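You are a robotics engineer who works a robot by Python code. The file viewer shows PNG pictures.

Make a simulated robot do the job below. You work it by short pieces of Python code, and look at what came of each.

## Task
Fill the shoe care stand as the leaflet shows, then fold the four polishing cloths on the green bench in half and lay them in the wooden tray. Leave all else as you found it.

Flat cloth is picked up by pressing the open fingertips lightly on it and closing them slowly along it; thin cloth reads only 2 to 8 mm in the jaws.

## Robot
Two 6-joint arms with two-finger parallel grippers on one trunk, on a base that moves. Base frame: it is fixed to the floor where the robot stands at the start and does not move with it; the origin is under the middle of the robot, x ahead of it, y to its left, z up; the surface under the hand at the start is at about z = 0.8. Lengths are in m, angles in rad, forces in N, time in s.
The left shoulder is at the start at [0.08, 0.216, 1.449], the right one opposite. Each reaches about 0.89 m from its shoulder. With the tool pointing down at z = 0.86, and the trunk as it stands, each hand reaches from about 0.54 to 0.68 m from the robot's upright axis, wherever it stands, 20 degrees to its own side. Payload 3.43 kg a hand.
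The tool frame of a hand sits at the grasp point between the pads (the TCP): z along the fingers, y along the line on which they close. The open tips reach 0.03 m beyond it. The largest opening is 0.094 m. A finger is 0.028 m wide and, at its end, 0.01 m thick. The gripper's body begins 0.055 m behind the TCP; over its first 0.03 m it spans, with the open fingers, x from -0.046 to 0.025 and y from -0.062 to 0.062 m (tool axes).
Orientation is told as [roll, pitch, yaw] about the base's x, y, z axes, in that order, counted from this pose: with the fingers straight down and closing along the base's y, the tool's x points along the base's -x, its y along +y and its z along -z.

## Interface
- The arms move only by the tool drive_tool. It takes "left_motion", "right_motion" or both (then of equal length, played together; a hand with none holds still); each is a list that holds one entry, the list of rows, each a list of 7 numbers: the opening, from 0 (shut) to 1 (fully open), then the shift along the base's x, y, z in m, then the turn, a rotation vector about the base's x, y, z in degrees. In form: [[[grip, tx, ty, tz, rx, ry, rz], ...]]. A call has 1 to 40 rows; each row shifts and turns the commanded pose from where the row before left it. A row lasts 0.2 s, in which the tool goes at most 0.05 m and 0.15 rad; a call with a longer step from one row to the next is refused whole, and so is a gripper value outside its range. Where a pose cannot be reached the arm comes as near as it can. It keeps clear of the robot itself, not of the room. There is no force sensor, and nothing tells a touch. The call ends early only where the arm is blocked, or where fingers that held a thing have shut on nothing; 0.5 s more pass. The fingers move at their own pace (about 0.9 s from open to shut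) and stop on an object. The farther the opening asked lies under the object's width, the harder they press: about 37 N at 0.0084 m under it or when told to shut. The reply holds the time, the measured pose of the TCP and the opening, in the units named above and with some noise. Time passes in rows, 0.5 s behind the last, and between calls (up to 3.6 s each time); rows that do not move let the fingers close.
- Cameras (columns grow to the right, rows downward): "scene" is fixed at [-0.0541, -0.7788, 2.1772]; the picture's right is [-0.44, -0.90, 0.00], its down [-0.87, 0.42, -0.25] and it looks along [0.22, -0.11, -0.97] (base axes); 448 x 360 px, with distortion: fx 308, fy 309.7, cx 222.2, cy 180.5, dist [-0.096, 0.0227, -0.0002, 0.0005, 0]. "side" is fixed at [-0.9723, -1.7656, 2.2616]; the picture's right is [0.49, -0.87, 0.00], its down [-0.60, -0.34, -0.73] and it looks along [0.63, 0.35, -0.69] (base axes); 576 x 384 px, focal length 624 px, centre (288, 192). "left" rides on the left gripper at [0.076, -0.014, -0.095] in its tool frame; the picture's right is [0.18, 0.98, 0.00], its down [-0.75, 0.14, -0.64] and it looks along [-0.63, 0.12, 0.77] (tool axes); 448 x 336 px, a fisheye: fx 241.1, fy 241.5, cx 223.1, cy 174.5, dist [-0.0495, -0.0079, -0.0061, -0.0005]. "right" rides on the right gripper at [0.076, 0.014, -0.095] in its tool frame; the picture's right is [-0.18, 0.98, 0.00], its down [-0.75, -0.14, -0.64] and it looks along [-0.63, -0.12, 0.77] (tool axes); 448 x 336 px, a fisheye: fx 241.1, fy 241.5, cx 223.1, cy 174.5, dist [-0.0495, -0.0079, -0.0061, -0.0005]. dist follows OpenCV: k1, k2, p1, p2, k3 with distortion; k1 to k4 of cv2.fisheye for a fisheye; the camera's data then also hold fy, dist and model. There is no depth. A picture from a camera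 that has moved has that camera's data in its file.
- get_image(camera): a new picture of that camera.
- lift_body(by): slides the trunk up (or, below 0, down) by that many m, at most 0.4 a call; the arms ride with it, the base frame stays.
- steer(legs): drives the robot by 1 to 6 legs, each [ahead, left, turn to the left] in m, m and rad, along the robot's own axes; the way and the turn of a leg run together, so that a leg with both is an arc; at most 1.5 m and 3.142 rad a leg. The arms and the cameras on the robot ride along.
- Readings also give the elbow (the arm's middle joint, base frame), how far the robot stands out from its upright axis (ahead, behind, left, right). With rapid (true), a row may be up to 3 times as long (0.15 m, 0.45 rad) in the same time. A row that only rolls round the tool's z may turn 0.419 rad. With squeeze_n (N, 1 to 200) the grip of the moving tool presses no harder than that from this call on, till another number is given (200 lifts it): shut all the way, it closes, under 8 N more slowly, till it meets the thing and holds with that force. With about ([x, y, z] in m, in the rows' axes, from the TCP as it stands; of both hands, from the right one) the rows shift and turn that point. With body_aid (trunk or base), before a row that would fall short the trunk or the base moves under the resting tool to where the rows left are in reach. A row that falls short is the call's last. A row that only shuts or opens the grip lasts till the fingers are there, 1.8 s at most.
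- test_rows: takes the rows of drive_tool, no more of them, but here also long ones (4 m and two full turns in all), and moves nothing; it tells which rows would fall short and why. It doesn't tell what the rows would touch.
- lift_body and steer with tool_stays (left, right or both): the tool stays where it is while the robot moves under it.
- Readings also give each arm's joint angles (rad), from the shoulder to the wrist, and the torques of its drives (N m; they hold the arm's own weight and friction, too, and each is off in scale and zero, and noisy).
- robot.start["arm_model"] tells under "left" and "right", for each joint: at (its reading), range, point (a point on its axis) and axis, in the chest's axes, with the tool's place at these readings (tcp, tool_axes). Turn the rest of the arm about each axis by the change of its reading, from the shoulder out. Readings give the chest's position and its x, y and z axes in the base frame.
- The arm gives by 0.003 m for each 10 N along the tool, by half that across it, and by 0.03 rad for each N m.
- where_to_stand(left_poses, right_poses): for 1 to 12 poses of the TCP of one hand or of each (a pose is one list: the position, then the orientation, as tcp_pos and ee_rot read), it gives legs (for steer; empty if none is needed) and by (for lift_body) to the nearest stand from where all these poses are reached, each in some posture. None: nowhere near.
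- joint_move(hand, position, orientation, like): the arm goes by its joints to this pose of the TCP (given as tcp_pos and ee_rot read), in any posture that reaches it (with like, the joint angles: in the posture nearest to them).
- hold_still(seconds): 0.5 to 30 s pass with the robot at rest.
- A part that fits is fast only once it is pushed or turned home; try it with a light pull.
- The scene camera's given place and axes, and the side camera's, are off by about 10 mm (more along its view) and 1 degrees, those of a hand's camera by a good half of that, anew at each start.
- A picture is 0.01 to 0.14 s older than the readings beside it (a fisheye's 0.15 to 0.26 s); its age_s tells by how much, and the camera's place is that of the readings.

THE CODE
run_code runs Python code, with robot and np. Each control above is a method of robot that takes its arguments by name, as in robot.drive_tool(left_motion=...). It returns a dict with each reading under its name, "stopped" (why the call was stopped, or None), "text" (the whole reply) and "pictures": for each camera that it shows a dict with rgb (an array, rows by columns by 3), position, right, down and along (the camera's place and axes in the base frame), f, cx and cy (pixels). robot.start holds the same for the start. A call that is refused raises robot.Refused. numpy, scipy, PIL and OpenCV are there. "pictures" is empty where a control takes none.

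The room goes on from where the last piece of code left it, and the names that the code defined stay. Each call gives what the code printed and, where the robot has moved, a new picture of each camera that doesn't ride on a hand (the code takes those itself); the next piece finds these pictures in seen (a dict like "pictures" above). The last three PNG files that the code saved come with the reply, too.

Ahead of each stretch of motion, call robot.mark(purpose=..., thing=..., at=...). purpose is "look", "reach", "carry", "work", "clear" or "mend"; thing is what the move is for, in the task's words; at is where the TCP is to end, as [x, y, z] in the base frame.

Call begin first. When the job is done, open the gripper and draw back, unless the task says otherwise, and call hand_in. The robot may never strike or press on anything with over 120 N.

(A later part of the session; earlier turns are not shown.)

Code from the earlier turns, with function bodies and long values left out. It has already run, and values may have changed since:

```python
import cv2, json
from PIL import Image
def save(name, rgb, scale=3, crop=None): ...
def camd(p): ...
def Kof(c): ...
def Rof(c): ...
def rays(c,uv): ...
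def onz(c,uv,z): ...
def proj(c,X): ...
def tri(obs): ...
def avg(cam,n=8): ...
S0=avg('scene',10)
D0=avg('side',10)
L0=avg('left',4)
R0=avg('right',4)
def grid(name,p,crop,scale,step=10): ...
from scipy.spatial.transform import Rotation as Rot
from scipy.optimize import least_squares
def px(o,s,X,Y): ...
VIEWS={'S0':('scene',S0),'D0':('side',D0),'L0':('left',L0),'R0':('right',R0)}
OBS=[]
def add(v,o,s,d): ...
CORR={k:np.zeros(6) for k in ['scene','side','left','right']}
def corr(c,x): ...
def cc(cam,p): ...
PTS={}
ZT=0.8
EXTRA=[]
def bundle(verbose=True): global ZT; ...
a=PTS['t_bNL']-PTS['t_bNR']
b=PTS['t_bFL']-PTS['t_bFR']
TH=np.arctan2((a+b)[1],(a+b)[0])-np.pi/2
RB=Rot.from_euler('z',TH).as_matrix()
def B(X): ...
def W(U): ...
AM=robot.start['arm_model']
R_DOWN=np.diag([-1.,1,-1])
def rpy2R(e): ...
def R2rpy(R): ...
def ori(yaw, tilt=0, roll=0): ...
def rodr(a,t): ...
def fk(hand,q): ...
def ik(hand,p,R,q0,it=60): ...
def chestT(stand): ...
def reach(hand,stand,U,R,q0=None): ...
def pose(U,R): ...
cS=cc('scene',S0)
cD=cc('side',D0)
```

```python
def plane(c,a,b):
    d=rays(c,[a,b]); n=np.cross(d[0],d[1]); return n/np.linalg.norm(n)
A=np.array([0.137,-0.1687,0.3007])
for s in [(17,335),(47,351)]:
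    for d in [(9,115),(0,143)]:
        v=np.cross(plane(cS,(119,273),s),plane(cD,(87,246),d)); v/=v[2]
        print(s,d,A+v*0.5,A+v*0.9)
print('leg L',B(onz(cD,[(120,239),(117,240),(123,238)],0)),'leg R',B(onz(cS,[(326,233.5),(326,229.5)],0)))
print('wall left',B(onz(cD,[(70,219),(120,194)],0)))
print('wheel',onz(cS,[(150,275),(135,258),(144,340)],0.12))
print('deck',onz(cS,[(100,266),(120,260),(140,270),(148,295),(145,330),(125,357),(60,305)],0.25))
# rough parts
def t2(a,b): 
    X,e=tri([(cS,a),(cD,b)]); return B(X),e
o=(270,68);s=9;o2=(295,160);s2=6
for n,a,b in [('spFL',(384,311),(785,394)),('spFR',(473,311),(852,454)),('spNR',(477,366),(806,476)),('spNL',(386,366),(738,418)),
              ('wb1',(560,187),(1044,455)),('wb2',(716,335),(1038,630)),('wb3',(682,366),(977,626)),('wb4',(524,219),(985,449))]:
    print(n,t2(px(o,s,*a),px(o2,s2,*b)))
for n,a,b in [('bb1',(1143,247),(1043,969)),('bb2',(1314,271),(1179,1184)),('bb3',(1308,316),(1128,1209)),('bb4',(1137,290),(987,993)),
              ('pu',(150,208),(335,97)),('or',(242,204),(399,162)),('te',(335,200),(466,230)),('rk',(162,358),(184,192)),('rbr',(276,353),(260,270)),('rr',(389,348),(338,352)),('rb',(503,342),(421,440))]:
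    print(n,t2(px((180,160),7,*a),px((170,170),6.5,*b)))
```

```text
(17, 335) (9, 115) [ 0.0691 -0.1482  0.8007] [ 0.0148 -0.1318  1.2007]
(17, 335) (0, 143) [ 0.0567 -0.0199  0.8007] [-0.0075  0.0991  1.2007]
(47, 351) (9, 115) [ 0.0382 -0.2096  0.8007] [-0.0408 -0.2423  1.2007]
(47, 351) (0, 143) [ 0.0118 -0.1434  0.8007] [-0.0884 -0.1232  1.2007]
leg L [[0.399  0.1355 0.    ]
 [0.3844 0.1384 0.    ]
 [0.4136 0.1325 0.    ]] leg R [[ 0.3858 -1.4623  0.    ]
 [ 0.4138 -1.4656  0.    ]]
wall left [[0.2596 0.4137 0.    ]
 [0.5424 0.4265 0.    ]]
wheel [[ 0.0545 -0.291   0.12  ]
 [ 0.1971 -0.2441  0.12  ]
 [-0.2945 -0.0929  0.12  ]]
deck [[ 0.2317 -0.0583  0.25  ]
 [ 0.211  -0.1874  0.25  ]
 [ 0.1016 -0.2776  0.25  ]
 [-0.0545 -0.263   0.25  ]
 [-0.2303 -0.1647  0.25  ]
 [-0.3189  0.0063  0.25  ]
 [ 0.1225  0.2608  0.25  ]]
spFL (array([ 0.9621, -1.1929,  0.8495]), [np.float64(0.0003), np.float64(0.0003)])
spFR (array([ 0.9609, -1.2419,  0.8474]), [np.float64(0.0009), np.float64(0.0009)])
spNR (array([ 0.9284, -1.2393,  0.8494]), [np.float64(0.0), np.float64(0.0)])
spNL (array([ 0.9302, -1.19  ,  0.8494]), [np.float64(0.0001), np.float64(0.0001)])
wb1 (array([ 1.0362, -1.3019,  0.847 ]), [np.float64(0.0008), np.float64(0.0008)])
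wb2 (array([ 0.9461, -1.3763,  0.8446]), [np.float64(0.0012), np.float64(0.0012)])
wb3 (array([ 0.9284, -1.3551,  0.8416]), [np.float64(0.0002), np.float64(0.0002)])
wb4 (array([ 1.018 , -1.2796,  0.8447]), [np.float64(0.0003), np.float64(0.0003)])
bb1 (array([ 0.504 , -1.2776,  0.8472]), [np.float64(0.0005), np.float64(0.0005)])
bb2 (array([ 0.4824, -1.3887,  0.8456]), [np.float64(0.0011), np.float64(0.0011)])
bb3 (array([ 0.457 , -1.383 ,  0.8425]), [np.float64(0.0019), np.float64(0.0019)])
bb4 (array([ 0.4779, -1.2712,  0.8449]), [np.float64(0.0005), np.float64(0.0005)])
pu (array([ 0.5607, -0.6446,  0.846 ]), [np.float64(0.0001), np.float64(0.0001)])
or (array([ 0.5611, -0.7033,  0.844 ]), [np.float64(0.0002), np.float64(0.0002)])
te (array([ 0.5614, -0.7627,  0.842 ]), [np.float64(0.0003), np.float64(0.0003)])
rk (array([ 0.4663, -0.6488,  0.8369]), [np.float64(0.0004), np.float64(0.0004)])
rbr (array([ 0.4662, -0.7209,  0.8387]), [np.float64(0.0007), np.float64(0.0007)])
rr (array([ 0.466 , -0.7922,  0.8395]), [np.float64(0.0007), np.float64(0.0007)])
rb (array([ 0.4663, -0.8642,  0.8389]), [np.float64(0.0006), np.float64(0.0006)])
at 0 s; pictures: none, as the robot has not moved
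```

```python
keys={
'pu':([1.038,-1.203,0.895],10,25),'pu_up':([1.03,-1.203,0.97],10,25),
'or':([1.026,-1.046,0.895],55,28),'or_up':([1.02,-1.046,0.96],55,28),
'te':([0.90,-1.449,0.895],-10,25),'te_up':([0.9,-1.449,0.97],-10,25),
'mid':([0.66,-1.12,0.97],45,25),
'Spu':([0.561,-0.645,0.91],80,25),'Spu_up':([0.561,-0.645,0.97],80,25),'Ste_up':([0.561,-0.763,0.97],80,25),
'jk':([0.433,-1.18,0.85],80,20),'jk_up':([0.433,-1.18,0.93],80,20),'Sjk':([0.466,-0.649,0.865],90,20),'Sjk_up':([0.466,-0.649,0.93],90,20),
'jbr':([0.989,-1.132,0.85],20,20),'jbr_up':([0.989,-1.132,0.93],20,20),
'jr':([0.679,-0.927,0.85],65,15),'jb':([0.418,-1.092,0.85],85,15),
'bb':([0.48,-1.33,0.85],78,0),'bb_up':([0.48,-1.33,0.93],78,0),'Sbb':([0.58,-0.893,0.865],90,0),'Sbb_up':([0.58,-0.893,0.93],90,0),
'wb':([0.982,-1.328,0.85],40,15),'wb_up':([0.982,-1.328,0.92],40,15),'Swb_up':([0.535,-0.893,0.93],90,15),
'sp':([0.945,-1.216,0.85],0,15),'sp_up':([0.945,-1.216,0.92],0,15),'Ssp':([0.465,-0.945,0.865],90,15),'Ssp_up':([0.465,-0.945,0.94],90,15)}
for st in [(0.20,-1.12,30,1.33),(0.21,-1.10,24,1.33),(0.19,-1.1,35,1.35)]:
    print(st)
    for k,(U,y,t) in keys.items():
        q,e,pts=reach('right',st,U,ori(y,t)); print('  %-7s'%k,q.round(2),'%.3f'%e,'elbow',pts[3].round(2),'wrist',pts[5].round(2))
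```

```text
]
  jr      [-0.28  0.15  0.    1.75  0.08 -1.66 -0.31] 0.000 elbow [ 0.44 -1.2   0.98] wrist [ 0.66 -0.98  1.05]
  jb      [-0.76 -0.65  0.    2.43  0.05 -1.52 -0.2 ] 0.000 elbow [ 0.32 -1.45  1.02] wrist [ 0.41 -1.14  1.05]
  bb      [ 1.07 -0.67  0.    2.46 -0.   -1.78 -1.91] 0.000 elbow [ 0.21 -1.16  1.02] wrist [ 0.48 -1.33  1.06]
  bb_up   [ 1.07 -0.61  0.    2.57 -0.   -2.01 -1.91] 0.040 elbow [ 0.23 -1.17  1.01] wrist [ 0.49 -1.34  1.1 ]
  Sbb     [-0.55  0.23  0.    1.73  0.   -1.95 -0.5 ] 0.000 elbow [ 0.43 -1.16  0.99] wrist [ 0.58 -0.89  1.07]
  Sbb_up  [-0.55  0.29  0.    1.86  0.   -2.01 -0.5 ] 0.053 elbow [ 0.44 -1.14  0.99] wrist [ 0.58 -0.89  1.14]
  wb      [ 0.69  0.67  0.    0.95  0.2  -1.45 -0.87] 0.000 elbow [ 0.63 -1.31  1.07] wrist [ 0.94 -1.36  1.05]
  wb_up   [ 0.69  0.68  0.    1.16  0.2  -1.66 -0.83] 0.000 elbow [ 0.63 -1.31  1.07] wrist [ 0.94 -1.36  1.12]
  Swb_up  [-0.59  0.11  0.    2.08  0.12 -1.95 -0.4 ] 0.000 elbow [ 0.41 -1.2   0.97] wrist [ 0.53 -0.95  1.13]
  sp      [ 0.43  0.47  0.    1.28 -0.03 -1.5   0.1 ] 0.000 elbow [ 0.57 -1.25  1.02] wrist [ 0.89 -1.22  1.05]
  sp_up   [ 0.43  0.51  0.    1.45 -0.03 -1.7   0.09] 0.000 elbow [ 0.59 -1.25  1.03] wrist [ 0.89 -1.22  1.12]
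  Ssp     [-0.73 -0.16  0.    2.16  0.08 -1.74 -0.29] 0.000 elbow [ 0.37 -1.29  0.97] wrist [ 0.46 -1.    1.06]
  Ssp_up  [-0.73 -0.07  0.    2.32  0.09 -2.   -0.27] 0.000 elbow [ 0.38 -1.25  0.97] wrist [ 0.46 -1.    1.14]
(0.21, -1.1, 24, 1.33)
  pu      [ 0.34  0.71  0.    0.98  0.04 -1.26 -0.1 ] 0.000 elbow [ 0.63 -1.24  1.08] wrist [ 0.95 -1.22  1.08]
  pu_up   [ 0.34  0.71  0.    1.21  0.04 -1.49 -0.09] 0.000 elbow [ 0.63 -1.24  1.08] wrist [ 0.94 -1.22  1.16]
  or      [ 0.19  0.87  0.    0.67  0.35 -1.18 -0.81] 0.000 elbow [ 0.66 -1.2   1.12] wrist [ 0.97 -1.12  1.08]
  or_up   [ 0.19  0.83  0.    0.95  0.32 -1.41 -0.72] 0.000 elbow [ 0.65 -1.2   1.11] wrist [ 0.96 -1.12  1.14]
  te      [ 0.78  0.37  0.    1.56  0.08 -1.5  -0.18] 0.000 elbow [ 0.52 -1.32  1.01] wrist [ 0.81 -1.43  1.08]
  te_up   [ 0.78  0.44  0.    1.7   0.08 -1.7  -0.16] 0.000 elbow [ 0.55 -1.33  1.02] wrist [ 0.81 -1.43  1.16]
  mid     [ 0.07 -0.14  0.    2.46  0.19 -1.92 -0.33] 0.000 elbow [ 0.36 -1.27  0.97] wrist [ 0.6  -1.18  1.16]
  Spu     [-0.83  0.63  0.    1.16  0.06 -1.37 -0.14] 0.000 elbow [ 0.45 -1.03  1.06] wrist [ 0.55 -0.73  1.1 ]
  Spu_up  [-0.83  0.67  0.    1.29  0.06 -1.53 -0.13] 0.000 elbow [ 0.45 -1.02  1.07] wrist [ 0.55 -0.73  1.16]
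  Ste_up  [-0.75  0.38  0.    1.79  0.1  -1.74 -0.19] 0.000 elbow [ 0.44 -1.11  1.01] wrist [ 0.55 -0.85  1.16]
  jk      [ 0.12 -0.92  0.    2.49  0.31 -1.41 -1.12] 0.000 elbow [ 0.12 -1.34  1.08] wrist [ 0.42 -1.25  1.04]
  jk_up   [ 0.12 -0.94  0.    2.57  0.31 -1.64 -1.05] 0.089 elbow [ 0.11 -1.34  1.09] wrist [ 0.42 -1.25  1.07]
  Sjk     [-0.98  0.6   0.    1.11  0.06 -1.36 -0.18] 0.000 elbow [ 0.41 -1.03  1.05] wrist [ 0.47 -0.72  1.06]
  Sjk_up  [-0.98  0.62  0.    1.27  0.06 -1.55 -0.16] 0.000 elbow [ 0.41 -1.03  1.06] wrist [ 0.47 -0.72  1.12]
  jbr     [ 0.23  0.63  0.    1.    0.06 -1.29 -0.16] 0.000 elbow [ 0.61 -1.22  1.06] wrist [ 0.92 -1.16  1.04]
  jbr_up  [ 0.23  0.65  0.    1.22  0.05 -1.53 -0.15] 0.000 elbow [ 0.61 -1.22  1.06] wrist [ 0.92 -1.16  1.12]
  jr      [-0.37  0.16  0.    1.74  0.09 -1.66 -0.32] 0.000 elbow [ 0.44 -1.2   0.98] wrist [ 0.66 -0.98  1.05]
  jb      [-0.81 -0.66  0.    2.43  0.07 -1.52 -0.25] 0.000 elbow [ 0.31 -1.44  1.02] wrist [ 0.41 -1.14  1.05]
  bb      [ 0.96 -0.65  0.    2.45 -0.   -1.8  -1.9 ] 0.000 elbow [ 0.21 -1.17  1.02] wrist [ 0.48 -1.33  1.06]
  bb_up   [ 0.96 -0.58  0.    2.57 -0.   -2.01 -1.9 ] 0.035 elbow [ 0.23 -1.18  1.01] wrist [ 0.49 -1.34  1.1 ]
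  Sbb     [-0.64  0.23  0.    1.73  0.   -1.95 -0.51] 0.000 elbow [ 0.43 -1.16  0.99] wrist [ 0.58 -0.89  1.07]
  Sbb_up  [-0.64  0.29  0.    1.86  0.   -2.01 -0.51] 0.052 elbow [ 0.44 -1.14  0.99] wrist [ 0.58 -0.89  1.14]
  wb      [ 0.59  0.7   0.    0.9   0.2  -1.43 -0.88] 0.000 elbow [ 0.63 -1.31  1.08] wrist [ 0.94 -1.36  1.05]
  wb_up   [ 0.59  0.7   0.    1.11  0.2  -1.64 -0.84] 0.000 elbow [ 0.63 -1.31  1.08] wrist [ 0.94 -1.36  1.12]
  Swb_up  [-0.68  0.11  0.    2.07  0.13 -1.95 -0.41] 0.000 elbow [ 0.41 -1.2   0.97] wrist [ 0.53 -0.95  1.13]
  sp      [ 0.33  0.49  0.    1.25 -0.02 -1.49  0.09] 0.000 elbow [ 0.57 -1.25  1.03] wrist [ 0.89 -1.22  1.05]
  sp_up   [ 0.33  0.53  0.    1.42 -0.02 -1.69  0.09] 0.000 elbow [ 0.58 -1.24  1.04] wrist [ 0.89 -1.22  1.12]
  Ssp     [-0.81 -0.16  0.    2.16  0.09 -1.74 -0.31] 0.000 elbow [ 0.36 -1.29  0.97] wrist [ 0.46 -1.    1.06]
  Ssp_up  [-0.81 -0.07  0.    2.32  0.1  -2.01 -0.29] 0.000 elbow [ 0.37 -1.25  0.97] wrist [ 0.46 -1.    1.14]
(0.19, -1.1, 35, 1.35)
  pu      [ 0.59  0.67  0.    0.99  0.07 -1.23 -0.16] 0.000 elbow [ 0.63 -1.23  1.09] wrist [ 0.95 -1.22  1.08]
  pu_up   [ 0.59  0.67  0.    1.23  0.06 -1.47 -0.14] 0.000 elbow [ 0.63 -1.23  1.09] wrist [ 0.94 -1.22  1.16]
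  or      [ 0.43  0.8   0.    0.74  0.36 -1.2  -0.86] 0.000 elbow [ 0.66 -1.18  1.12] wrist [ 0.97 -1.12  1.08]
  or_up   [ 0.43  0.76  0.    1.01  0.34 -1.42 -0.77] 0.000 elbow [ 0.65 -1.18  1.11] wrist [ 0.96 -1.12  1.14]
  te      [ 1.05  0.37  0.    1.49  0.11 -1.44 -0.25] 0.000 elbow [ 0.53 -1.3   1.03] wrist [ 0.81 -1.43  1.08]
  te_up   [ 1.05  0.43  0.    1.64  0.11 -1.65 -0.23] 0.000 elbow [ 0.55 -1.31  1.04] wrist [ 0.81 -1.43  1.16]
  mid     [ 0.39 -0.23  0.    2.47  0.24 -1.85 -0.45] 0.000 elbow [ 0.33 -1.24  0.99] wrist [ 0.6  -1.18  1.16]
  Spu     [-0.64  0.51  0.    1.31  0.06 -1.39 -0.15] 0.000 elbow [ 0.45 -1.03  1.05] wrist [ 0.55 -0.73  1.1 ]
  Spu_up  [-0.64  0.55  0.    1.43  0.06 -1.55 -0.13] 0.000 elbow [ 0.45 -1.02  1.06] wrist [ 0.55 -0.73  1.16]
  Ste_up  [-0.55  0.27  0.    1.89  0.1  -1.73 -0.2 ] 0.000 elbow [ 0.43 -1.11  1.01] wrist [ 0.55 -0.85  1.16]
  jk      [ 1.02 -0.93  0.    2.42  0.34 -1.58 -1.82] 0.000 elbow [ 0.13 -1.12  1.1 ] wrist [ 0.42 -1.25  1.04]
  jk_up   [ 1.02 -0.96  0.    2.57  0.35 -1.8  -1.74] 0.055 elbow [ 0.13 -1.12  1.11] wrist [ 0.42 -1.25  1.09]
  Sjk     [-0.79  0.48  0.    1.25  0.06 -1.38 -0.17] 0.000 elbow [ 0.41 -1.03  1.05] wrist [ 0.47 -0.72  1.06]
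  Sjk_up  [-0.79  0.5   0.    1.41  0.06 -1.57 -0.16] 0.000 elbow [ 0.41 -1.03  1.05] wrist [ 0.47 -0.72  1.12]
  jbr     [ 0.47  0.58  0.    1.02  0.08 -1.27 -0.22] 0.000 elbow [ 0.61 -1.2   1.07] wrist [ 0.92 -1.16  1.04]
  jbr_up  [ 0.47  0.59  0.    1.25  0.07 -1.51 -0.2 ] 0.000 elbow [ 0.61 -1.2   1.07] wrist [ 0.92 -1.16  1.12]
  jr      [-0.13  0.07  0.    1.79  0.1  -1.62 -0.37] 0.000 elbow [ 0.43 -1.19  0.99] wrist [ 0.66 -0.98  1.05]
  jb      [-0.58 -0.77  0.    2.41  0.08 -1.38 -0.3 ] 0.000 elbow [ 0.29 -1.44  1.07] wrist [ 0.41 -1.14  1.05]
  bb      [ 1.39 -0.61  0.    2.37 -0.   -1.76 -2.14] 0.000 elbow [ 0.25 -1.11  1.03] wrist [ 0.48 -1.33  1.06]
  bb_up   [ 1.39 -0.55  0.    2.57 -0.   -2.01 -2.14] 0.011 elbow [ 0.27 -1.12  1.02] wrist [ 0.48 -1.33  1.13]
  Sbb     [-0.42  0.13  0.    1.8   0.   -1.92 -0.54] 0.000 elbow [ 0.42 -1.16  1.  ] wrist [ 0.58 -0.89  1.07]
  Sbb_up  [-0.42  0.19  0.    1.94  0.   -2.01 -0.54] 0.043 elbow [ 0.43 -1.14  1.  ] wrist [ 0.58 -0.89  1.14]
  wb      [ 0.84  0.7   0.    0.84  0.21 -1.38 -0.95] 0.000 elbow [ 0.63 -1.29  1.1 ] wrist [ 0.94 -1.36  1.05]
  wb_up   [ 0.84  0.69  0.    1.07  0.21 -1.6  -0.9 ] 0.000 elbow [ 0.63 -1.29  1.09] wrist [ 0.94 -1.36  1.12]
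  Swb_up  [-0.46  0.    0.    2.14  0.13 -1.91 -0.44] 0.000 elbow [ 0.4  -1.2   0.99] wrist [ 0.53 -0.95  1.13]
  sp      [ 0.58  0.46  0.    1.25 -0.01 -1.45  0.03] 0.000 elbow [ 0.57 -1.23  1.04] wrist [ 0.89 -1.22  1.05]
  sp_up   [ 0.58  0.48  0.    1.43 -0.01 -1.65  0.03] 0.000 elbow [ 0.58 -1.23  1.05] wrist [ 0.89 -1.22  1.12]
  Ssp     [-0.61 -0.28  0.    2.19  0.09 -1.67 -0.33] 0.000 elbow [ 0.36 -1.29  0.99] wrist [ 0.46 -1.    1.06]
  Ssp_up  [-0.61 -0.2   0.    2.37  0.1  -1.93 -0.31] 0.000 elbow [ 0.37 -1.26  0.99] wrist [ 0.46 -1.    1.14]
at 0 s; pictures: none, as the robot has not moved
```

```python
ST={'r':robot.start}
def upd(r):
    ST['r']=r
    if r.get('stopped'): print('STOPPED:',r['stopped'],r['text'])
    return r
def cur(hand):
    r=ST['r']; return B(r[hand+'_tcp_pos']), rpy2R(r[hand+'_ee_rot'])
def ytr(R):
    a=Rot.from_matrix(R@R_DOWN).as_euler('ZYX'); return np.array([(np.degrees(a[0]-TH)+180)%360-180,-np.degrees(a[1]),np.degrees(a[2])])
def stand():
    r=ST['r']; c=B(r['chest position']); ax=r['chest axes'][0]
    return (c[0],c[1],np.degrees(np.arctan2(ax[1],ax[0])-TH),c[2])
def show(hands=('left','right')):
    r=ST['r']; print('t',r['time'],'stand',np.round(stand(),4))
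    for h in hands:
        p,R=cur(h); print(' ',h,p,ytr(R).round(2),'grip',r[h+'_grip_width'],'q',r[h+'_joint angles'],'tq',r[h+'_joint torques'])
def leg_to(u,v,hd):
    s=stand(); c,Rc=chestT(s); d=Rc.T@(W([u,v,s[3]])-c); dth=np.radians(hd-s[2])
    if abs(dth)>1e-3:   # arc: body velocity constant
        V=np.array([[np.sin(dth),-(1-np.cos(dth))],[1-np.cos(dth),np.sin(dth)]])/dth
        d=np.linalg.solve(V,d[:2])
    return [float(d[0]),float(d[1]),float(dth)]
def mark(p,t,U): robot.mark(purpose=p,thing=t,at=[float(x) for x in W(U)])
def snap(name,cam,n=3):
    VIEWS[name]=(cam,avg(cam,n)); return VIEWS[name][1]
l=leg_to(-0.02,-0.50,stand()[2]); l[2]=0.0; print(l)
mark('reach','parts of the shoe care stand',cur('right')[0]+[-0.02,-0.5,0])
r=upd(robot.steer(legs=[l])); print(r['text']); show()
R1=snap('R1','right');L1=snap('L1','left')
grid('a.png',R1,(0,0,448,260),3.5,20);grid('b.png',L1,(0,0,448,260),3.5,20)
```

```text
[-0.21933324863903988, -0.4498160321555886, 0.0]
time: 4.2
left_tcp_pos: [0.2315, -0.5414, 0.9742]
left_ee_rot: [0.0, 0.0, 0.0]
left_grip_width: 0.0941
left_joint angles: [-0.688, 0.372, 0.0, 1.487, -0.002, -1.859, 0.688]
left_joint torques: [-0.9, 12.6, 0.75, 8.51, 0.11, -0.02, -0.02]
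left_elbow: [-0.013, -0.342, 1.125]
right_tcp_pos: [0.1268, -0.8836, 0.9818]
right_ee_rot: [-0.002, 0.0, 0.0]
right_grip_width: 0.0941
right_joint angles: [0.679, 0.009, 0.0, 1.997, 0.0, -2.004, -0.681]
right_joint torques: [0.32, 8.2, -0.26, 6.45, -0.14, -0.03, -0.09]
right_elbow: [-0.11, -0.693, 1.087]
trunk travel left (down, up): [-0.781, 0.059]
robot x, y, heading: [-0.2213, -0.4519, -0.005]
stands out: [0.51, 0.4, 0.35, 0.49]
chest position: [-0.2201, -0.4514, 1.449]
chest axes: [[1.0, -0.0007, -0.0007], [0.0007, 1.0, -0.0009], [0.0007, 0.0009, 1.0]]
t 4.2 stand [-0.0204 -0.5018 23.6276  1.449 ]
  left [ 0.4294 -0.4029  0.9742] [23.67 -0.    0.  ] grip 0.0941 q [-0.688, 0.372, 0.0, 1.487, -0.002, -1.859, 0.688] tq [-0.9, 12.6, 0.75, 8.51, 0.11, -0.02, -0.02]
  right [ 0.4708 -0.7584  0.9818] [23.67 -0.   -0.11] grip 0.0941 q [0.679, 0.009, 0.0, 1.997, 0.0, -2.004, -0.681] tq [0.32, 8.2, -0.26, 6.45, -0.14, -0.03, -0.09]
at 4 s; pictures: scene, side, a.png, b.png
```

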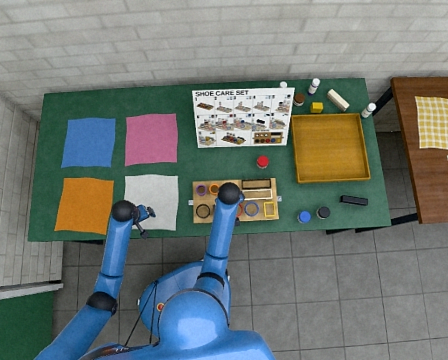

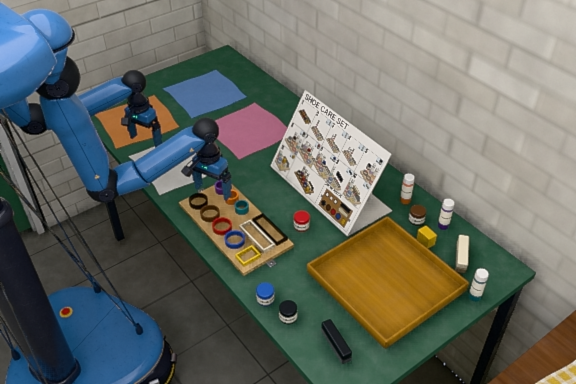

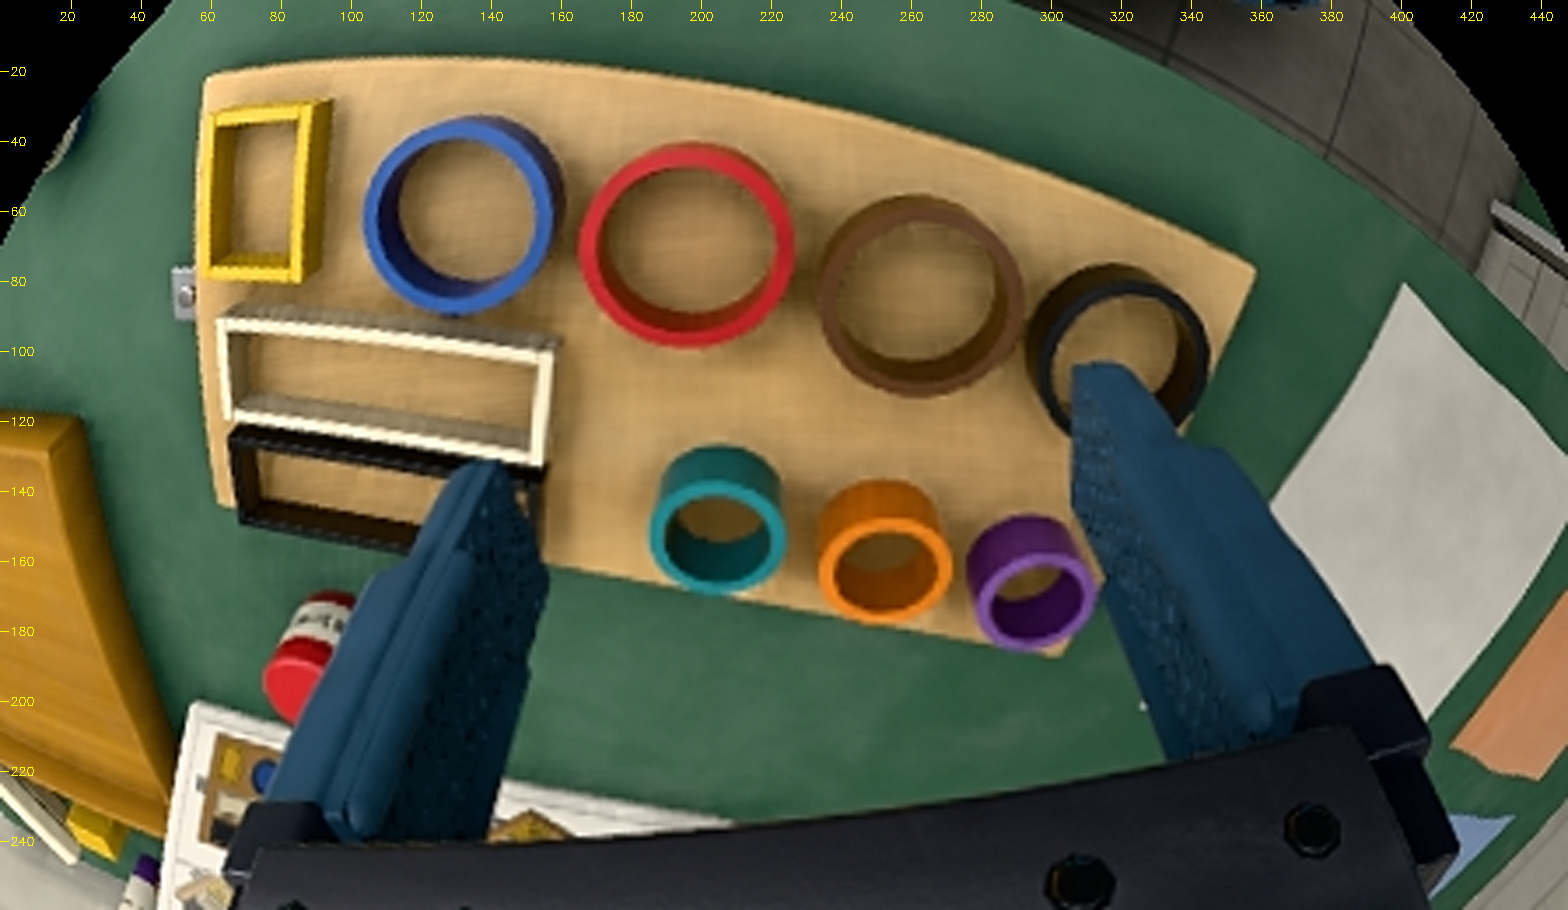

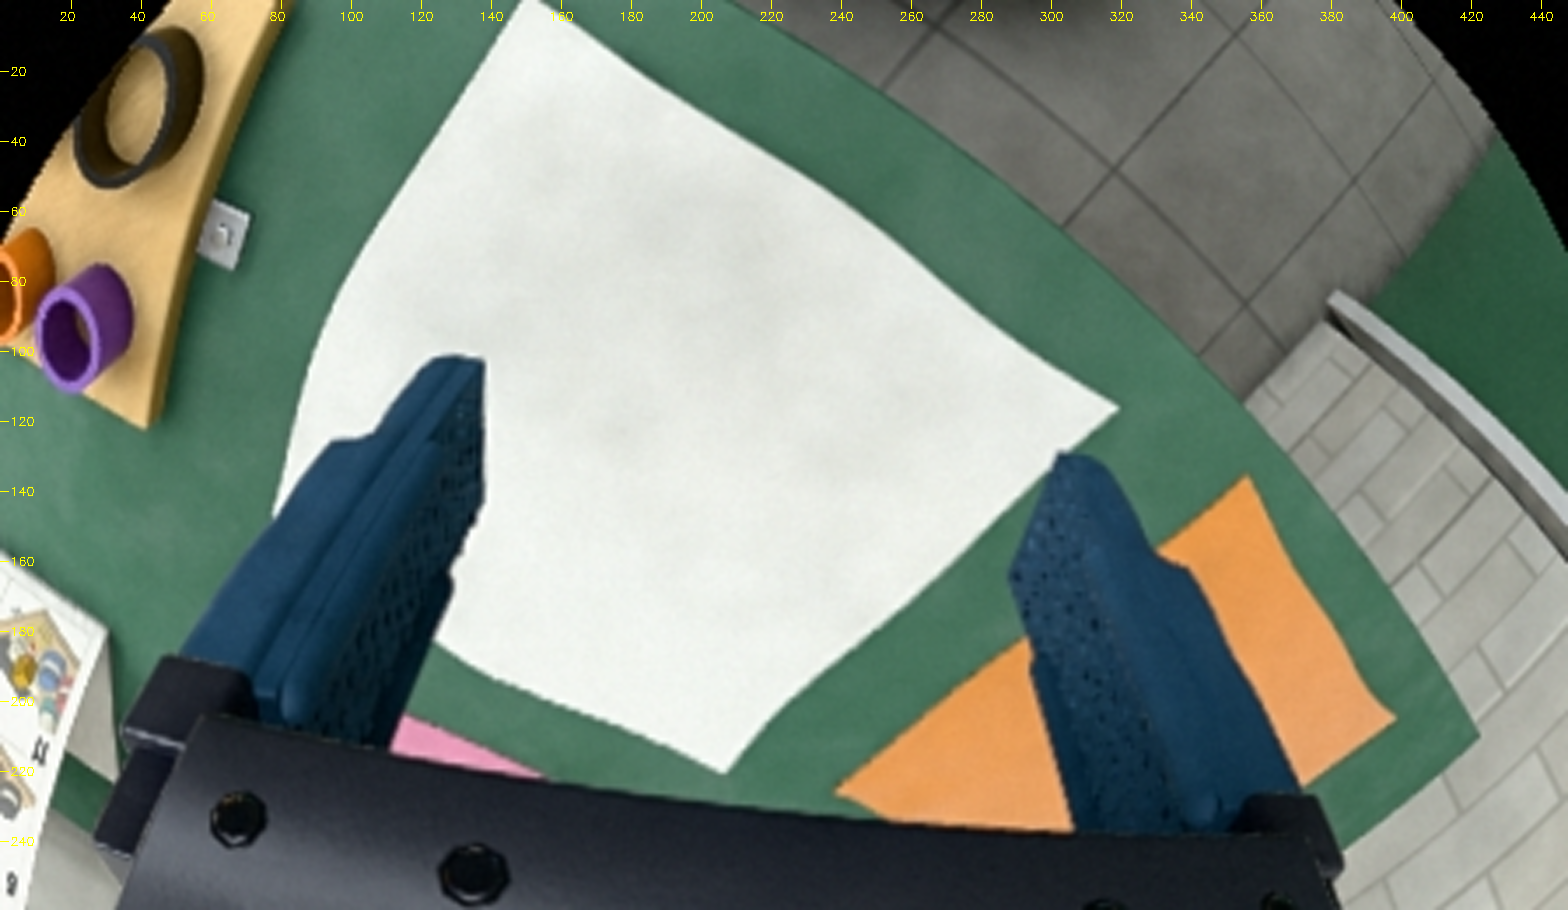

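```python
add('S0',(180,160),7,dict(Hpu=(150,208),Hor=(242,204),Hte=(335,200),Hk=(162,358),Hbr=(276,353),Hr=(389,348),Hb=(503,342)))
add('D0',(170,170),6.5,dict(Hpu=(335,97),Hor=(399,162),Hte=(466,230),Hk=(184,192),Hbr=(260,270),Hr=(338,352),Hb=(421,440)))
add('R1',(0,0),3.5,dict(Hpu=(1036,603),Hor=(885,570),Hte=(718,537),Hbr=(923,303),Hr=(687,248),Hb=(458,219),sNL=(1258,269),sFL=(1060,657),sNR=(204,77),sFR=(216,504),
    t_wNR=(1404,283),t_oFR=(1449,746),t_blNL=(1518,815),tabR=(187,293),lBR=(192,702)))
add('L1',(0,0),3.5,dict(t_wNL=(1121,408),t_wFL=(724,774),t_oNR=(1248,475),t_oNL=(1397,718),t_oFR=(834,792),t_bNL=(1480,735),tabL=(222,237),sFL=(146,430),Hpu=(69,342),lBL=(108,628)))
bundle()
for n in PTS:
    if n[0] in 'Hscj': print(n,B(PTS[n]))
def toolcam(cam):
    p=VIEWS['R0' if cam=='right' else 'L0'][1]; c=cc(cam,p); r=robot.start
    R=rpy2R(r[cam+'_ee_rot']); t=np.array(r[cam+'_tcp_pos']); c=dict(c)
    c['position']=R.T@(c['position']-t)
    for k in ['right','down','along']: c[k]=R.T@c[k]
    return c
for cam,tips in [('right',[(499,459),(549,582),(1072,366),(1072,503)]),('left',[(485,361),(486,497),(1058,452),(1008,578)])]:
    c=toolcam(cam); print(cam,c['position'],onz(c,[px((0,0),3.5,*t) for t in tips],0.03))
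```

```text
S0 48 rms 0.13 []
D0 43 rms 0.15 []
L0 4 rms 0.25 []
R0 10 rms 0.22 []
R1 15 rms 0.22 []
L1 10 rms 0.27 []
{'scene': array([-0.0009, -0.0051, -0.0085,  0.0067,  0.0045, -0.0109]), 'side': array([-0.0069, -0.0043,  0.0032,  0.0029,  0.0002, -0.0071]), 'left': array([ 0.0015, -0.0007,  0.0011,  0.0064,  0.0002, -0.0055]), 'right': array([-0.0034, -0.0005,  0.0001,  0.0061, -0.0032,  0.0039])} ZT 0.804190019112618
cor [ 1.0253 -1.046   0.9112]
cpu [ 1.0364 -1.2033  0.912 ]
cte [ 0.8988 -1.4496  0.9133]
jblack [ 0.4319 -1.1794  0.8522]
jblue [ 0.4169 -1.0916  0.8526]
jbrown [ 0.9878 -1.1323  0.8518]
jred [ 0.6783 -0.927   0.8506]
sFL [ 0.6051 -0.6036  0.8179]
sFR [ 0.6043 -0.9832  0.8184]
sNL [ 0.4167 -0.6026  0.8176]
sNR [ 0.4164 -0.9839  0.8162]
Hb [ 0.4663 -0.8621  0.836 ]
Hbr [ 0.4658 -0.7197  0.8373]
Hk [ 0.4662 -0.6479  0.8358]
Hor [ 0.5606 -0.703   0.8429]
Hpu [ 0.5618 -0.6425  0.8424]
Hr [ 0.4653 -0.7909  0.8377]
Hte [ 0.5611 -0.7623  0.8414]
right [ 0.0768  0.011  -0.0936] [[ 0.0174 -0.0502  0.03  ]
 [-0.0105 -0.0504  0.03  ]
 [ 0.0174  0.0487  0.03  ]
 [-0.0102  0.0487  0.03  ]]
left [ 0.0768 -0.013  -0.0939] [[ 0.0183 -0.0515  0.03  ]
 [-0.0089 -0.0514  0.03  ]
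 [ 0.018   0.0471  0.03  ]
 [-0.0104  0.0473  0.03  ]]
at 4 s; pictures: none, as the robot has not moved
```

```python
MASK={}
for h,poly in [('left',[(170,0),(1395,0),(1568,250),(1568,800),(1310,790),(1200,560),(1100,440),(1050,440),(995,575),(1060,825),(400,745),(495,500),(495,350),(430,345),(330,430),(160,655),(0,760),(0,250)]),
               ('right',[(170,0),(1395,0),(1568,250),(1568,800),(1400,660),(1230,440),(1125,350),(1062,355),(1062,505),(1160,755),(500,835),(560,582),(505,448),(450,458),(370,570),(260,795),(0,800),(0,250)])]:
    m=np.zeros((336,448),np.uint8); cv2.fillPoly(m,[np.round(np.array(poly)/3.5).astype(np.int32)],1); MASK[h]=m
def camat(hand,U,R):
    c=dict(toolcam(hand)); c['position']=W(U)+R@c['position']
    for k in ['right','down','along']: c[k]=R@c[k]
    return c
def vis(hand,U,R,Xs):
    uv=proj(camat(hand,U,R),W(Xs)); i=np.round(uv).astype(int)
    ok=(i[:,0]>=0)&(i[:,0]<448)&(i[:,1]>=0)&(i[:,1]<336)
    ok[ok]=MASK[hand][i[ok,1],i[ok,0]]>0
    return ok,uv
SA=(0.21,-1.10,23.63,1.34)
T=np.array([[u,v,z] for u in (0.44,0.49,0.56) for v in (-0.62,-0.7,-0.8,-0.9,-0.96) for z in (0.83,0.88)])
rng=np.random.default_rng(0); best=[]
TC=toolcam('left'); _tc=toolcam
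toolcam=lambda h,_c={'left':TC,'right':_tc('right')}: _c[h]
for i in range(30000):
    U=np.array([rng.uniform(.1,.36),rng.uniform(-.65,-.3),rng.uniform(.88,1.12)]); y,t,ro=rng.uniform(-70,70),rng.uniform(0,60),rng.uniform(-40,40)
    if np.hypot(U[0]-.466,U[1]+.648)<0.24: continue
    R=ori(y,t,ro); ok,uv=vis('left',U,R,T)
    if ok.mean()<0.9: continue
    q,e,pts=reach('left',SA,U,R)
    if e>1e-3 or abs(q[5])>1.9 or q[3]>2.4 or abs(q[0])>1.6: continue
    d=np.linalg.norm(B(camat('left',U,R)['position'])-[.5,-.75,.85])
    best.append((d-0.5*ok.mean()+0.001*abs(ro),U,y,t,ro,q,ok.mean(),d))
best.sort(key=lambda b:b[0])
for b in best[:8]: print(b[1],np.round(b[2:5]),b[5].round(2),b[6:])
toolcam=_tc
```

```text
[ 0.3504 -0.3192  0.9306] [  7.  16. -24.] [ 1.01  0.98  0.    0.52  0.37 -1.84 -1.33] (np.float64(0.9666666666666667), np.float64(0.5323473302797296))
[ 0.2931 -0.3692  0.8804] [ 19.  51. -36.] [ 1.27  0.81  0.    0.44  0.88 -1.84 -1.7 ] (np.float64(0.9333333333333333), np.float64(0.5084093624381169))
[ 0.2905 -0.3149  0.9607] [ -1.  55. -19.] [ 1.26  1.    0.    0.36  0.88 -1.86 -1.82] (np.float64(1.0), np.float64(0.5703498311756386))
[ 0.3201 -0.341   0.9628] [-50.  55.  35.] [ 1.26  0.62  0.    1.04  1.09 -1.84 -2.  ] (np.float64(0.9666666666666667), np.float64(0.5406745488198639))
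[ 0.2903 -0.3561  0.892 ] [ 20.  53. -36.] [ 1.28  0.88  0.    0.32  0.9  -1.8  -1.74] (np.float64(0.9), np.float64(0.5186203670625409))
[ 0.3008 -0.3269  0.9087] [ 14.  28. -31.] [ 1.16  1.    0.    0.33  0.55 -1.78 -1.48] (np.float64(0.9333333333333333), np.float64(0.5435143278175562))
[ 0.2731 -0.325   0.9262] [  2.  43. -14.] [ 1.26  0.75  0.    0.84  0.75 -1.88 -1.6 ] (np.float64(0.9333333333333333), np.float64(0.5609145049567352))
[ 0.2824 -0.3244  0.9482] [-21.  49.   7.] [ 1.27  0.7   0.    0.97  0.86 -1.88 -1.81] (np.float64(0.9333333333333333), np.float64(0.5682493102241999))
at 4 s; pictures: none, as the robot has not moved
```

```python
def dense(P,rad):
    # P: n x 8 [u,v,z,yaw,tilt,roll,grip,speed]; rounded corners
    P=np.array(P,float); w=np.array([1,1,1,.0055,.0055,.0055])
    dist=lambda a,b: max(np.linalg.norm((a-b)[:3]),np.linalg.norm((a-b)[3:6]*w[3:]),1e-6)
    out=[];prev=P[0].copy()
    for i in range(1,len(P)):
        if i<len(P)-1:
            d0=dist(P[i-1],P[i]);d1=dist(P[i],P[i+1]); r=rad[i] if hasattr(rad,'__len__') else rad
            a=P[i]+(P[i-1]-P[i])*min(.5,r/d0); b=P[i]+(P[i+1]-P[i])*min(.5,r/d1)
        else: a=P[i].copy();b=None
        for t in np.linspace(0,1,60,endpoint=False):
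            x=prev+(a-prev)*t; x[7]=P[i][7]; out.append(x)
        if b is not None:
            for t in np.linspace(0,1,40,endpoint=False):
                x=(1-t)**2*a+2*t*(1-t)*P[i]+t*t*b; x[7]=P[i][7]*(1-t)+P[i+1][7]*t; out.append(x)
            prev=b
    out.append(P[-1]); return np.array(out)
def timed(D,acc=0.5):
    ds=np.maximum(np.linalg.norm(np.diff(D[:,:3],axis=0),axis=1),np.linalg.norm(np.diff(D[:,3:6],axis=0),axis=1)*np.pi/180*0.36)+1e-9
    v=np.minimum(D[:,7],0.22).copy(); v[0]=v[-1]=min(0.02,v[0],v[-1])
    for i in range(1,len(v)): v[i]=min(v[i],np.sqrt(v[i-1]**2+2*acc*ds[i-1]))
    for i in range(len(v)-2,-1,-1): v[i]=min(v[i],np.sqrt(v[i+1]**2+2*acc*ds[i]))
    return np.r_[0,np.cumsum(2*ds/(v[1:]+v[:-1]))]
GRIP={'left':1.0,'right':1.0}
CMD={'left':None,'right':None}
def wp(U,yaw,tilt=0,g=None,v=0.22,roll=0): return [U[0],U[1],U[2],yaw,tilt,roll,np.nan if g is None else g,v]
def startpose(h):
    if CMD[h] is not None: return CMD[h].copy()
    p,R=cur(h); return np.r_[p,ytr(R)]
def plan(paths,rad=0.04):
    Ds={}
    for h,w in paths.items():
        P=np.array([list(startpose(h))+[GRIP[h],w[0][7]]]+list(w),float)
        for i in range(1,len(P)):
            if np.isnan(P[i,6]): P[i,6]=P[i-1,6]
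        D=dense(P,rad if not hasattr(rad,'__len__') else [0]+list(rad)); Ds[h]=(D,timed(D))
    n=max(1,int(np.ceil(max(t[-1] for _,t in Ds.values())/0.2)))
    return {h:np.array([np.interp(np.linspace(0,t[-1],n+1),t,D[:,k]) for k in range(7)]).T for h,(D,t) in Ds.items()}
def torows(S):
    rows=[]
    for a,b in zip(S[:-1],S[1:]):
        rv=Rot.from_matrix(ori(*b[3:6])@ori(*a[3:6]).T).as_rotvec(degrees=True)
        rows.append([float(np.clip(b[6],0,1))]+[float(x) for x in W(b[:3]-a[:3])]+[float(x) for x in rv])
    return rows
def sim(h,S,st=None,every=3):
    q=ST['r'][h+'_joint angles'] if st is None else None; st=st or stand(); worst=0
    for i,s in enumerate(S):
        q,e,pts=reach(h,st,s[:3],ori(*s[3:6]),q); worst=max(worst,e)
        if every and (i%every==0 or i==len(S)-1 or e>1e-3): print(' ',i,s[:3].round(3),s[3:7].round(1),'q',q.round(2),'e%.3f'%e,'elb',pts[3].round(2),'wr',pts[5].round(2))
    return worst
def runS(SS,dry=False,keep=True,**kw):
    R={h+'_motion':torows(S) for h,S in SS.items()}; n=len(next(iter(R.values())))
    for k in range(0,n,40):
        a={h:[r[k:k+40]] for h,r in R.items()}
        t=robot.test_rows(**a)
        if dry:
            print(n,'rows',t['text'])
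            for h,S in SS.items(): sim(h,S)
            return
        if not okrows(t): print('NOT RUN',t['text']); return False
        r=upd(robot.drive_tool(**a,**kw))
        for h,S in SS.items():
            s=S[min(k+40,n)]; GRIP[h]=s[6]; CMD[h]=s[:6].copy() if not r['stopped'] else None
        if r['stopped']: return False
    return True
def move(rad=0.04,dry=False,kw={},**paths): return runS(plan(paths,rad),dry,**kw)
def rel(x,y,z):
    c,Rc=chestT(stand()); p=B(c+Rc@[x,y,0]); return [p[0],p[1],z]
PL=[wp(rel(.51,.22,1.0),30),wp(rel(.42,.5,1.01),40),wp(rel(.26,.58,1.01),45)]
PR=[wp([0.72,-0.66,1.06],5,35)]
move(left=PL,right=PR,rad=0.15,dry=True)
```

```text
20 rows left hand would fall short: row 10, 13, 16, 18 (row 10: joint 5 at its end (1 is at the shoulder); short by 0.022 m and 0.017 rad; the last pose is in reach with the trunk moved by 0.05 m; with body_aid the robot looks for a place from which the rows are in reach)
  0 [ 0.429 -0.403  0.974] [23.7  0.   0.   1. ] q [-0.69  0.37  0.    1.49 -0.   -1.86  0.69] e0.000 elb [ 0.13 -0.32  1.12] wr [ 0.43 -0.4   1.18]
  3 [ 0.41  -0.318  0.981] [25.4  0.   0.   1. ] q [-0.51  0.28  0.    1.65 -0.   -1.92  0.55] e0.000 elb [ 0.1  -0.29  1.11] wr [ 0.41 -0.32  1.19]
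  6 [ 0.379 -0.194  0.992] [28.  0.  0.  1.] q [-0.23  0.22  0.    1.76 -0.   -1.98  0.3 ] e0.000 elb [ 0.08 -0.25  1.1 ] wr [ 0.38 -0.19  1.2 ]
  9 [ 0.328 -0.078  1.   ] [31.4  0.   0.   1. ] q [ 0.08  0.2   0.    1.82 -0.   -2.01  0.05] e0.003 elb [ 0.06 -0.22  1.1 ] wr [ 0.33 -0.08  1.2 ]
  10 [ 0.305 -0.042  1.002] [32.7  0.   0.   1. ] q [ 0.18  0.2   0.    1.82 -0.   -2.01 -0.03] e0.006 elb [ 0.06 -0.21  1.1 ] wr [ 0.31 -0.04  1.21]
  11 [ 0.28  -0.008  1.004] [34.  0.  0.  1.] q [ 0.29  0.2   0.    1.83 -0.   -2.01 -0.11] e0.008 elb [ 0.05 -0.2   1.1 ] wr [ 0.28 -0.01  1.21]
  12 [0.252 0.025 1.005] [35.5  0.   0.   1. ] q [ 0.39  0.21  0.    1.82 -0.   -2.01 -0.19] e0.009 elb [ 0.04 -0.19  1.1 ] wr [0.25 0.02 1.21]
  13 [0.222 0.055 1.007] [36.9  0.   0.   1. ] q [ 0.49  0.22  0.    1.82 -0.   -2.01 -0.26] e0.009 elb [ 0.04 -0.18  1.1 ] wr [0.22 0.05 1.21]
  14 [0.19  0.082 1.008] [38.4  0.   0.   1. ] q [ 0.6   0.23  0.    1.8  -0.   -2.01 -0.34] e0.009 elb [ 0.03 -0.17  1.1 ] wr [0.19 0.08 1.21]
  15 [0.154 0.105 1.009] [39.9  0.   0.   1. ] q [ 0.7   0.24  0.    1.8  -0.   -2.01 -0.41] e0.010 elb [ 0.02 -0.16  1.11] wr [0.15 0.11 1.21]
  16 [0.115 0.122 1.01 ] [41.3  0.   0.   1. ] q [ 0.8   0.24  0.    1.8  -0.   -2.01 -0.49] e0.010 elb [ 0.01 -0.16  1.11] wr [0.11 0.12 1.21]
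  17 [0.073 0.129 1.01 ] [42.5  0.   0.   1. ] q [ 0.9   0.22  0.    1.82 -0.   -2.01 -0.57] e0.013 elb [-0.   -0.16  1.1 ] wr [0.07 0.13 1.22]
  18 [0.031 0.131 1.01 ] [43.7  0.   0.   1. ] q [ 1.    0.2   0.    1.84 -0.   -2.01 -0.65] e0.015 elb [-0.02 -0.16  1.1 ] wr [0.03 0.13 1.22]
  19 [-0.001  0.133  1.01 ] [44.6  0.   0.   1. ] q [ 1.08  0.2   0.    1.85 -0.   -2.01 -0.71] e0.016 elb [-0.03 -0.16  1.1 ] wr [-0.    0.13  1.22]
  20 [-0.015  0.134  1.01 ] [45.  0.  0.  1.] q [ 1.11  0.2   0.    1.85 -0.   -2.01 -0.74] e0.016 elb [-0.03 -0.16  1.1 ] wr [-0.01  0.13  1.22]
  0 [ 0.471 -0.758  0.982] [23.7  0.  -0.1  1. ] q [ 0.68  0.01  0.    2.   -0.   -2.   -0.68] e0.000 elb [ 0.18 -0.68  1.09] wr [ 0.47 -0.76  1.19]
  3 [ 0.489 -0.751  0.987] [22.3  2.5 -0.1  1. ] q [ 0.66  0.03  0.    1.98  0.03 -1.98 -0.63] e0.000 elb [ 0.19 -0.68  1.09] wr [ 0.48 -0.75  1.19]
  6 [ 0.531 -0.735  1.001] [19.1  8.5 -0.1  1. ] q [ 0.62  0.1   0.    1.95  0.08 -1.91 -0.51] e0.000 elb [ 0.21 -0.68  1.09] wr [ 0.5  -0.74  1.2 ]
  9 [ 0.579 -0.716  1.016] [15.5 15.2 -0.1  1. ] q [ 0.57  0.16  0.    1.89  0.11 -1.81 -0.39] e0.000 elb [ 0.23 -0.68  1.1 ] wr [ 0.53 -0.73  1.21]
  12 [ 0.627 -0.697  1.031] [11.9 22.  -0.   1. ] q [ 0.52  0.23  0.    1.83  0.12 -1.69 -0.28] e0.000 elb [ 0.26 -0.68  1.1 ] wr [ 0.55 -0.71  1.22]
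  15 [ 0.676 -0.678  1.046] [ 8.3 28.8 -0.   1. ] q [ 0.47  0.29  0.    1.75  0.1  -1.55 -0.18] e0.000 elb [ 0.28 -0.68  1.11] wr [ 0.58 -0.69  1.23]
  18 [ 0.711 -0.664  1.057] [ 5.7 33.7 -0.   1. ] q [ 0.43  0.34  0.    1.68  0.06 -1.44 -0.1 ] e0.000 elb [ 0.3  -0.67  1.12] wr [ 0.6  -0.67  1.23]
  20 [ 0.72 -0.66  1.06] [ 5. 35.  0.  1.] q [ 0.42  0.36  0.    1.66  0.05 -1.41 -0.09] e0.000 elb [ 0.3  -0.67  1.12] wr [ 0.6  -0.67  1.23]
at 4 s; pictures: scene, side
```

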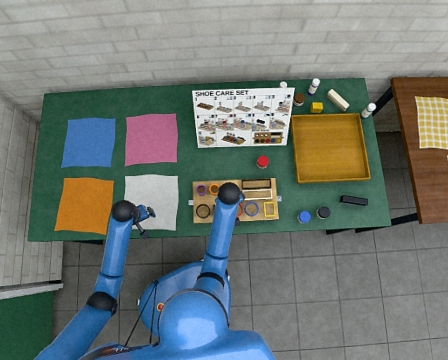

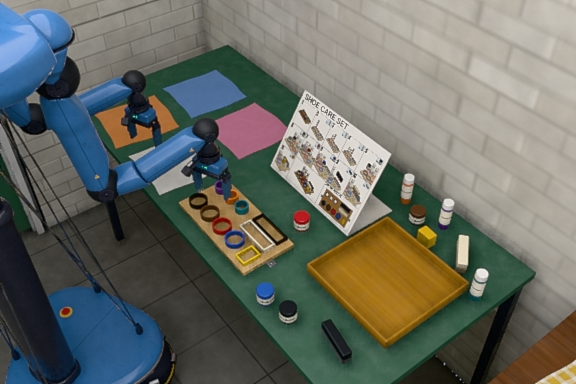

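```python
def okrows(t): return 'fall short' not in t['text'] or 'no row' in t['text'].lower()
PL=[wp(rel(.51,.22,0.978),28),wp(rel(.44,.48,0.978),35),wp(rel(.27,.56,0.978),40)]
SS=plan(dict(left=PL,right=PR),0.15)
t=robot.test_rows(**{h+'_motion':[torows(S)] for h,S in SS.items()}); print(t['text'],t.keys())
if okrows(t):
    mark('look','leaflet',[0.72,-0.66,1.06])
    runS(SS); show()
    R2=snap('R2','right',5)
    Image.fromarray(cv2.resize(R2['rgb'][::-1,::-1][80:],None,fx=3.5,fy=3.5,interpolation=cv2.INTER_CUBIC)).save('a.png')
```

```text
every row is in reach dict_keys(['stopped', 'text', 'every row is in reach', 'pictures'])
t 8.5 stand [-0.0203 -0.5033 23.6218  1.449 ]
  left [0.0028 0.1186 0.9782] [39.88 -0.17  0.11] grip 0.0941 q [1.065, 0.138, 0.0, 1.827, -0.003, -1.967, -0.782] tq [-1.12, 9.59, 0.51, 8.06, -0.09, -0.1, 0.07]
  right [ 0.72   -0.6609  1.0604] [ 5.28 34.89 -0.11] grip 0.0941 q [0.417, 0.36, 0.0, 1.665, 0.054, -1.419, -0.089] tq [0.52, 14.77, -0.29, 7.29, 0.05, 0.67, -0.13]
at 9 s; pictures: scene, side, a.png
```

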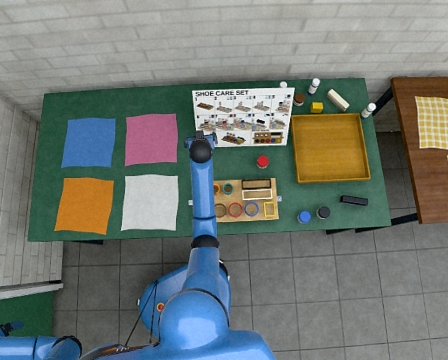

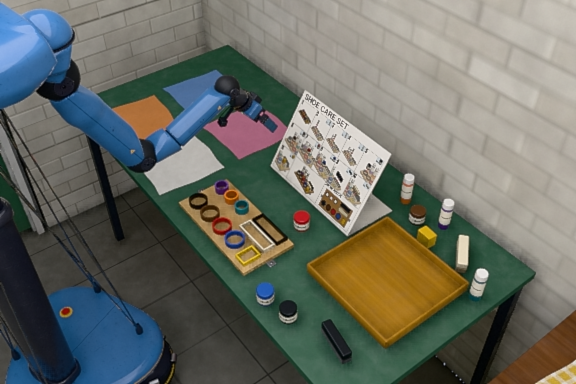

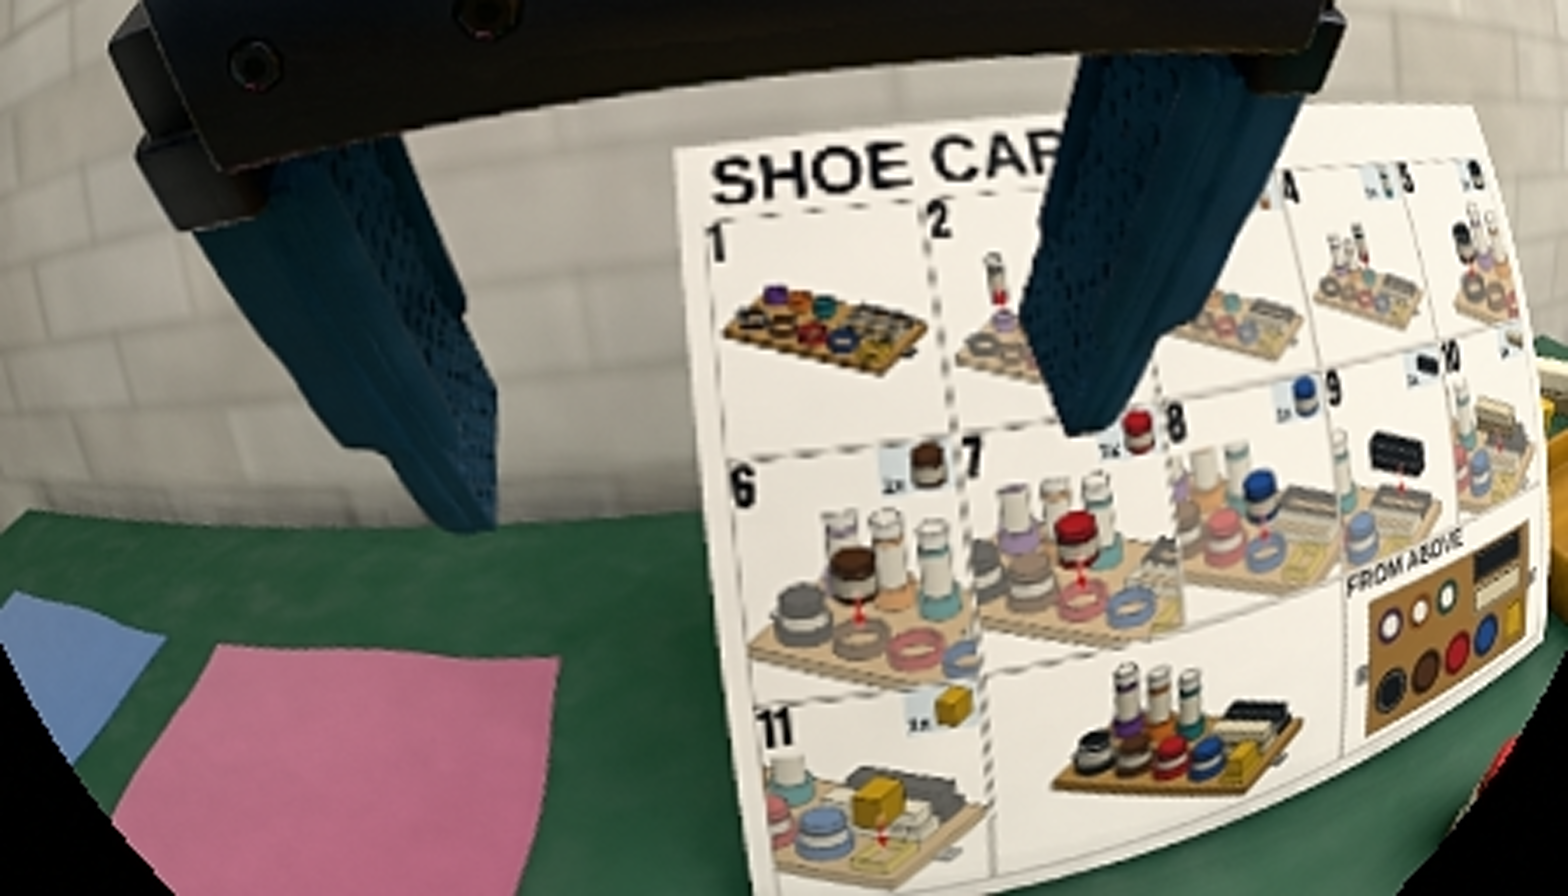

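```python
def steer_to(*targets,**kw):
    s=stand(); legs=[]
    for (u,v,hd) in targets:
        c,Rc=chestT(s); d=Rc.T@(W([u,v,s[3]])-c); dth=0.0 if hd is None else np.radians(hd-s[2])
        if abs(dth)>1e-3:
            V=np.array([[np.sin(dth),-(1-np.cos(dth))],[1-np.cos(dth),np.sin(dth)]])/dth; d=np.linalg.solve(V,d[:2])
        legs.append([float(d[0]),float(d[1]),float(dth)]); s=(u,v,s[2] if hd is None else hd,s[3])
    r=upd(robot.steer(legs=legs,**kw)); CMD['left']=CMD['right']=None; return r
def lift(by,**kw):
    r=upd(robot.lift_body(by=float(by),**kw)); CMD['left']=CMD['right']=None; return r
mark('reach','purple bottle',[0.72,-0.94,1.06])
steer_to((-0.02,-0.78,None)); show()
R3=snap('R3','right',5)
Image.fromarray(cv2.resize(R3['rgb'][::-1,::-1][80:],None,fx=3.5,fy=3.5,interpolation=cv2.INTER_CUBIC)).save('a.png')
```

```text
t 10.7 stand [-0.0217 -0.7825 23.5359  1.449 ]
  left [ 0.0025 -0.1593  0.9802] [39.88 -0.11  0.29] grip 0.0941 q [1.065, 0.138, 0.0, 1.827, -0.003, -1.965, -0.782] tq [-0.67, 9.78, 0.56, 8.41, 0.01, 0.0, 0.01]
  right [ 0.7182 -0.9405  1.0595] [ 5.05 34.89  0.11] grip 0.0941 q [0.419, 0.36, 0.0, 1.663, 0.056, -1.417, -0.089] tq [-0.08, 15.27, -0.19, 6.97, 0.08, 0.66, -0.1]
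at 11 s; pictures: scene, side, a.png
```

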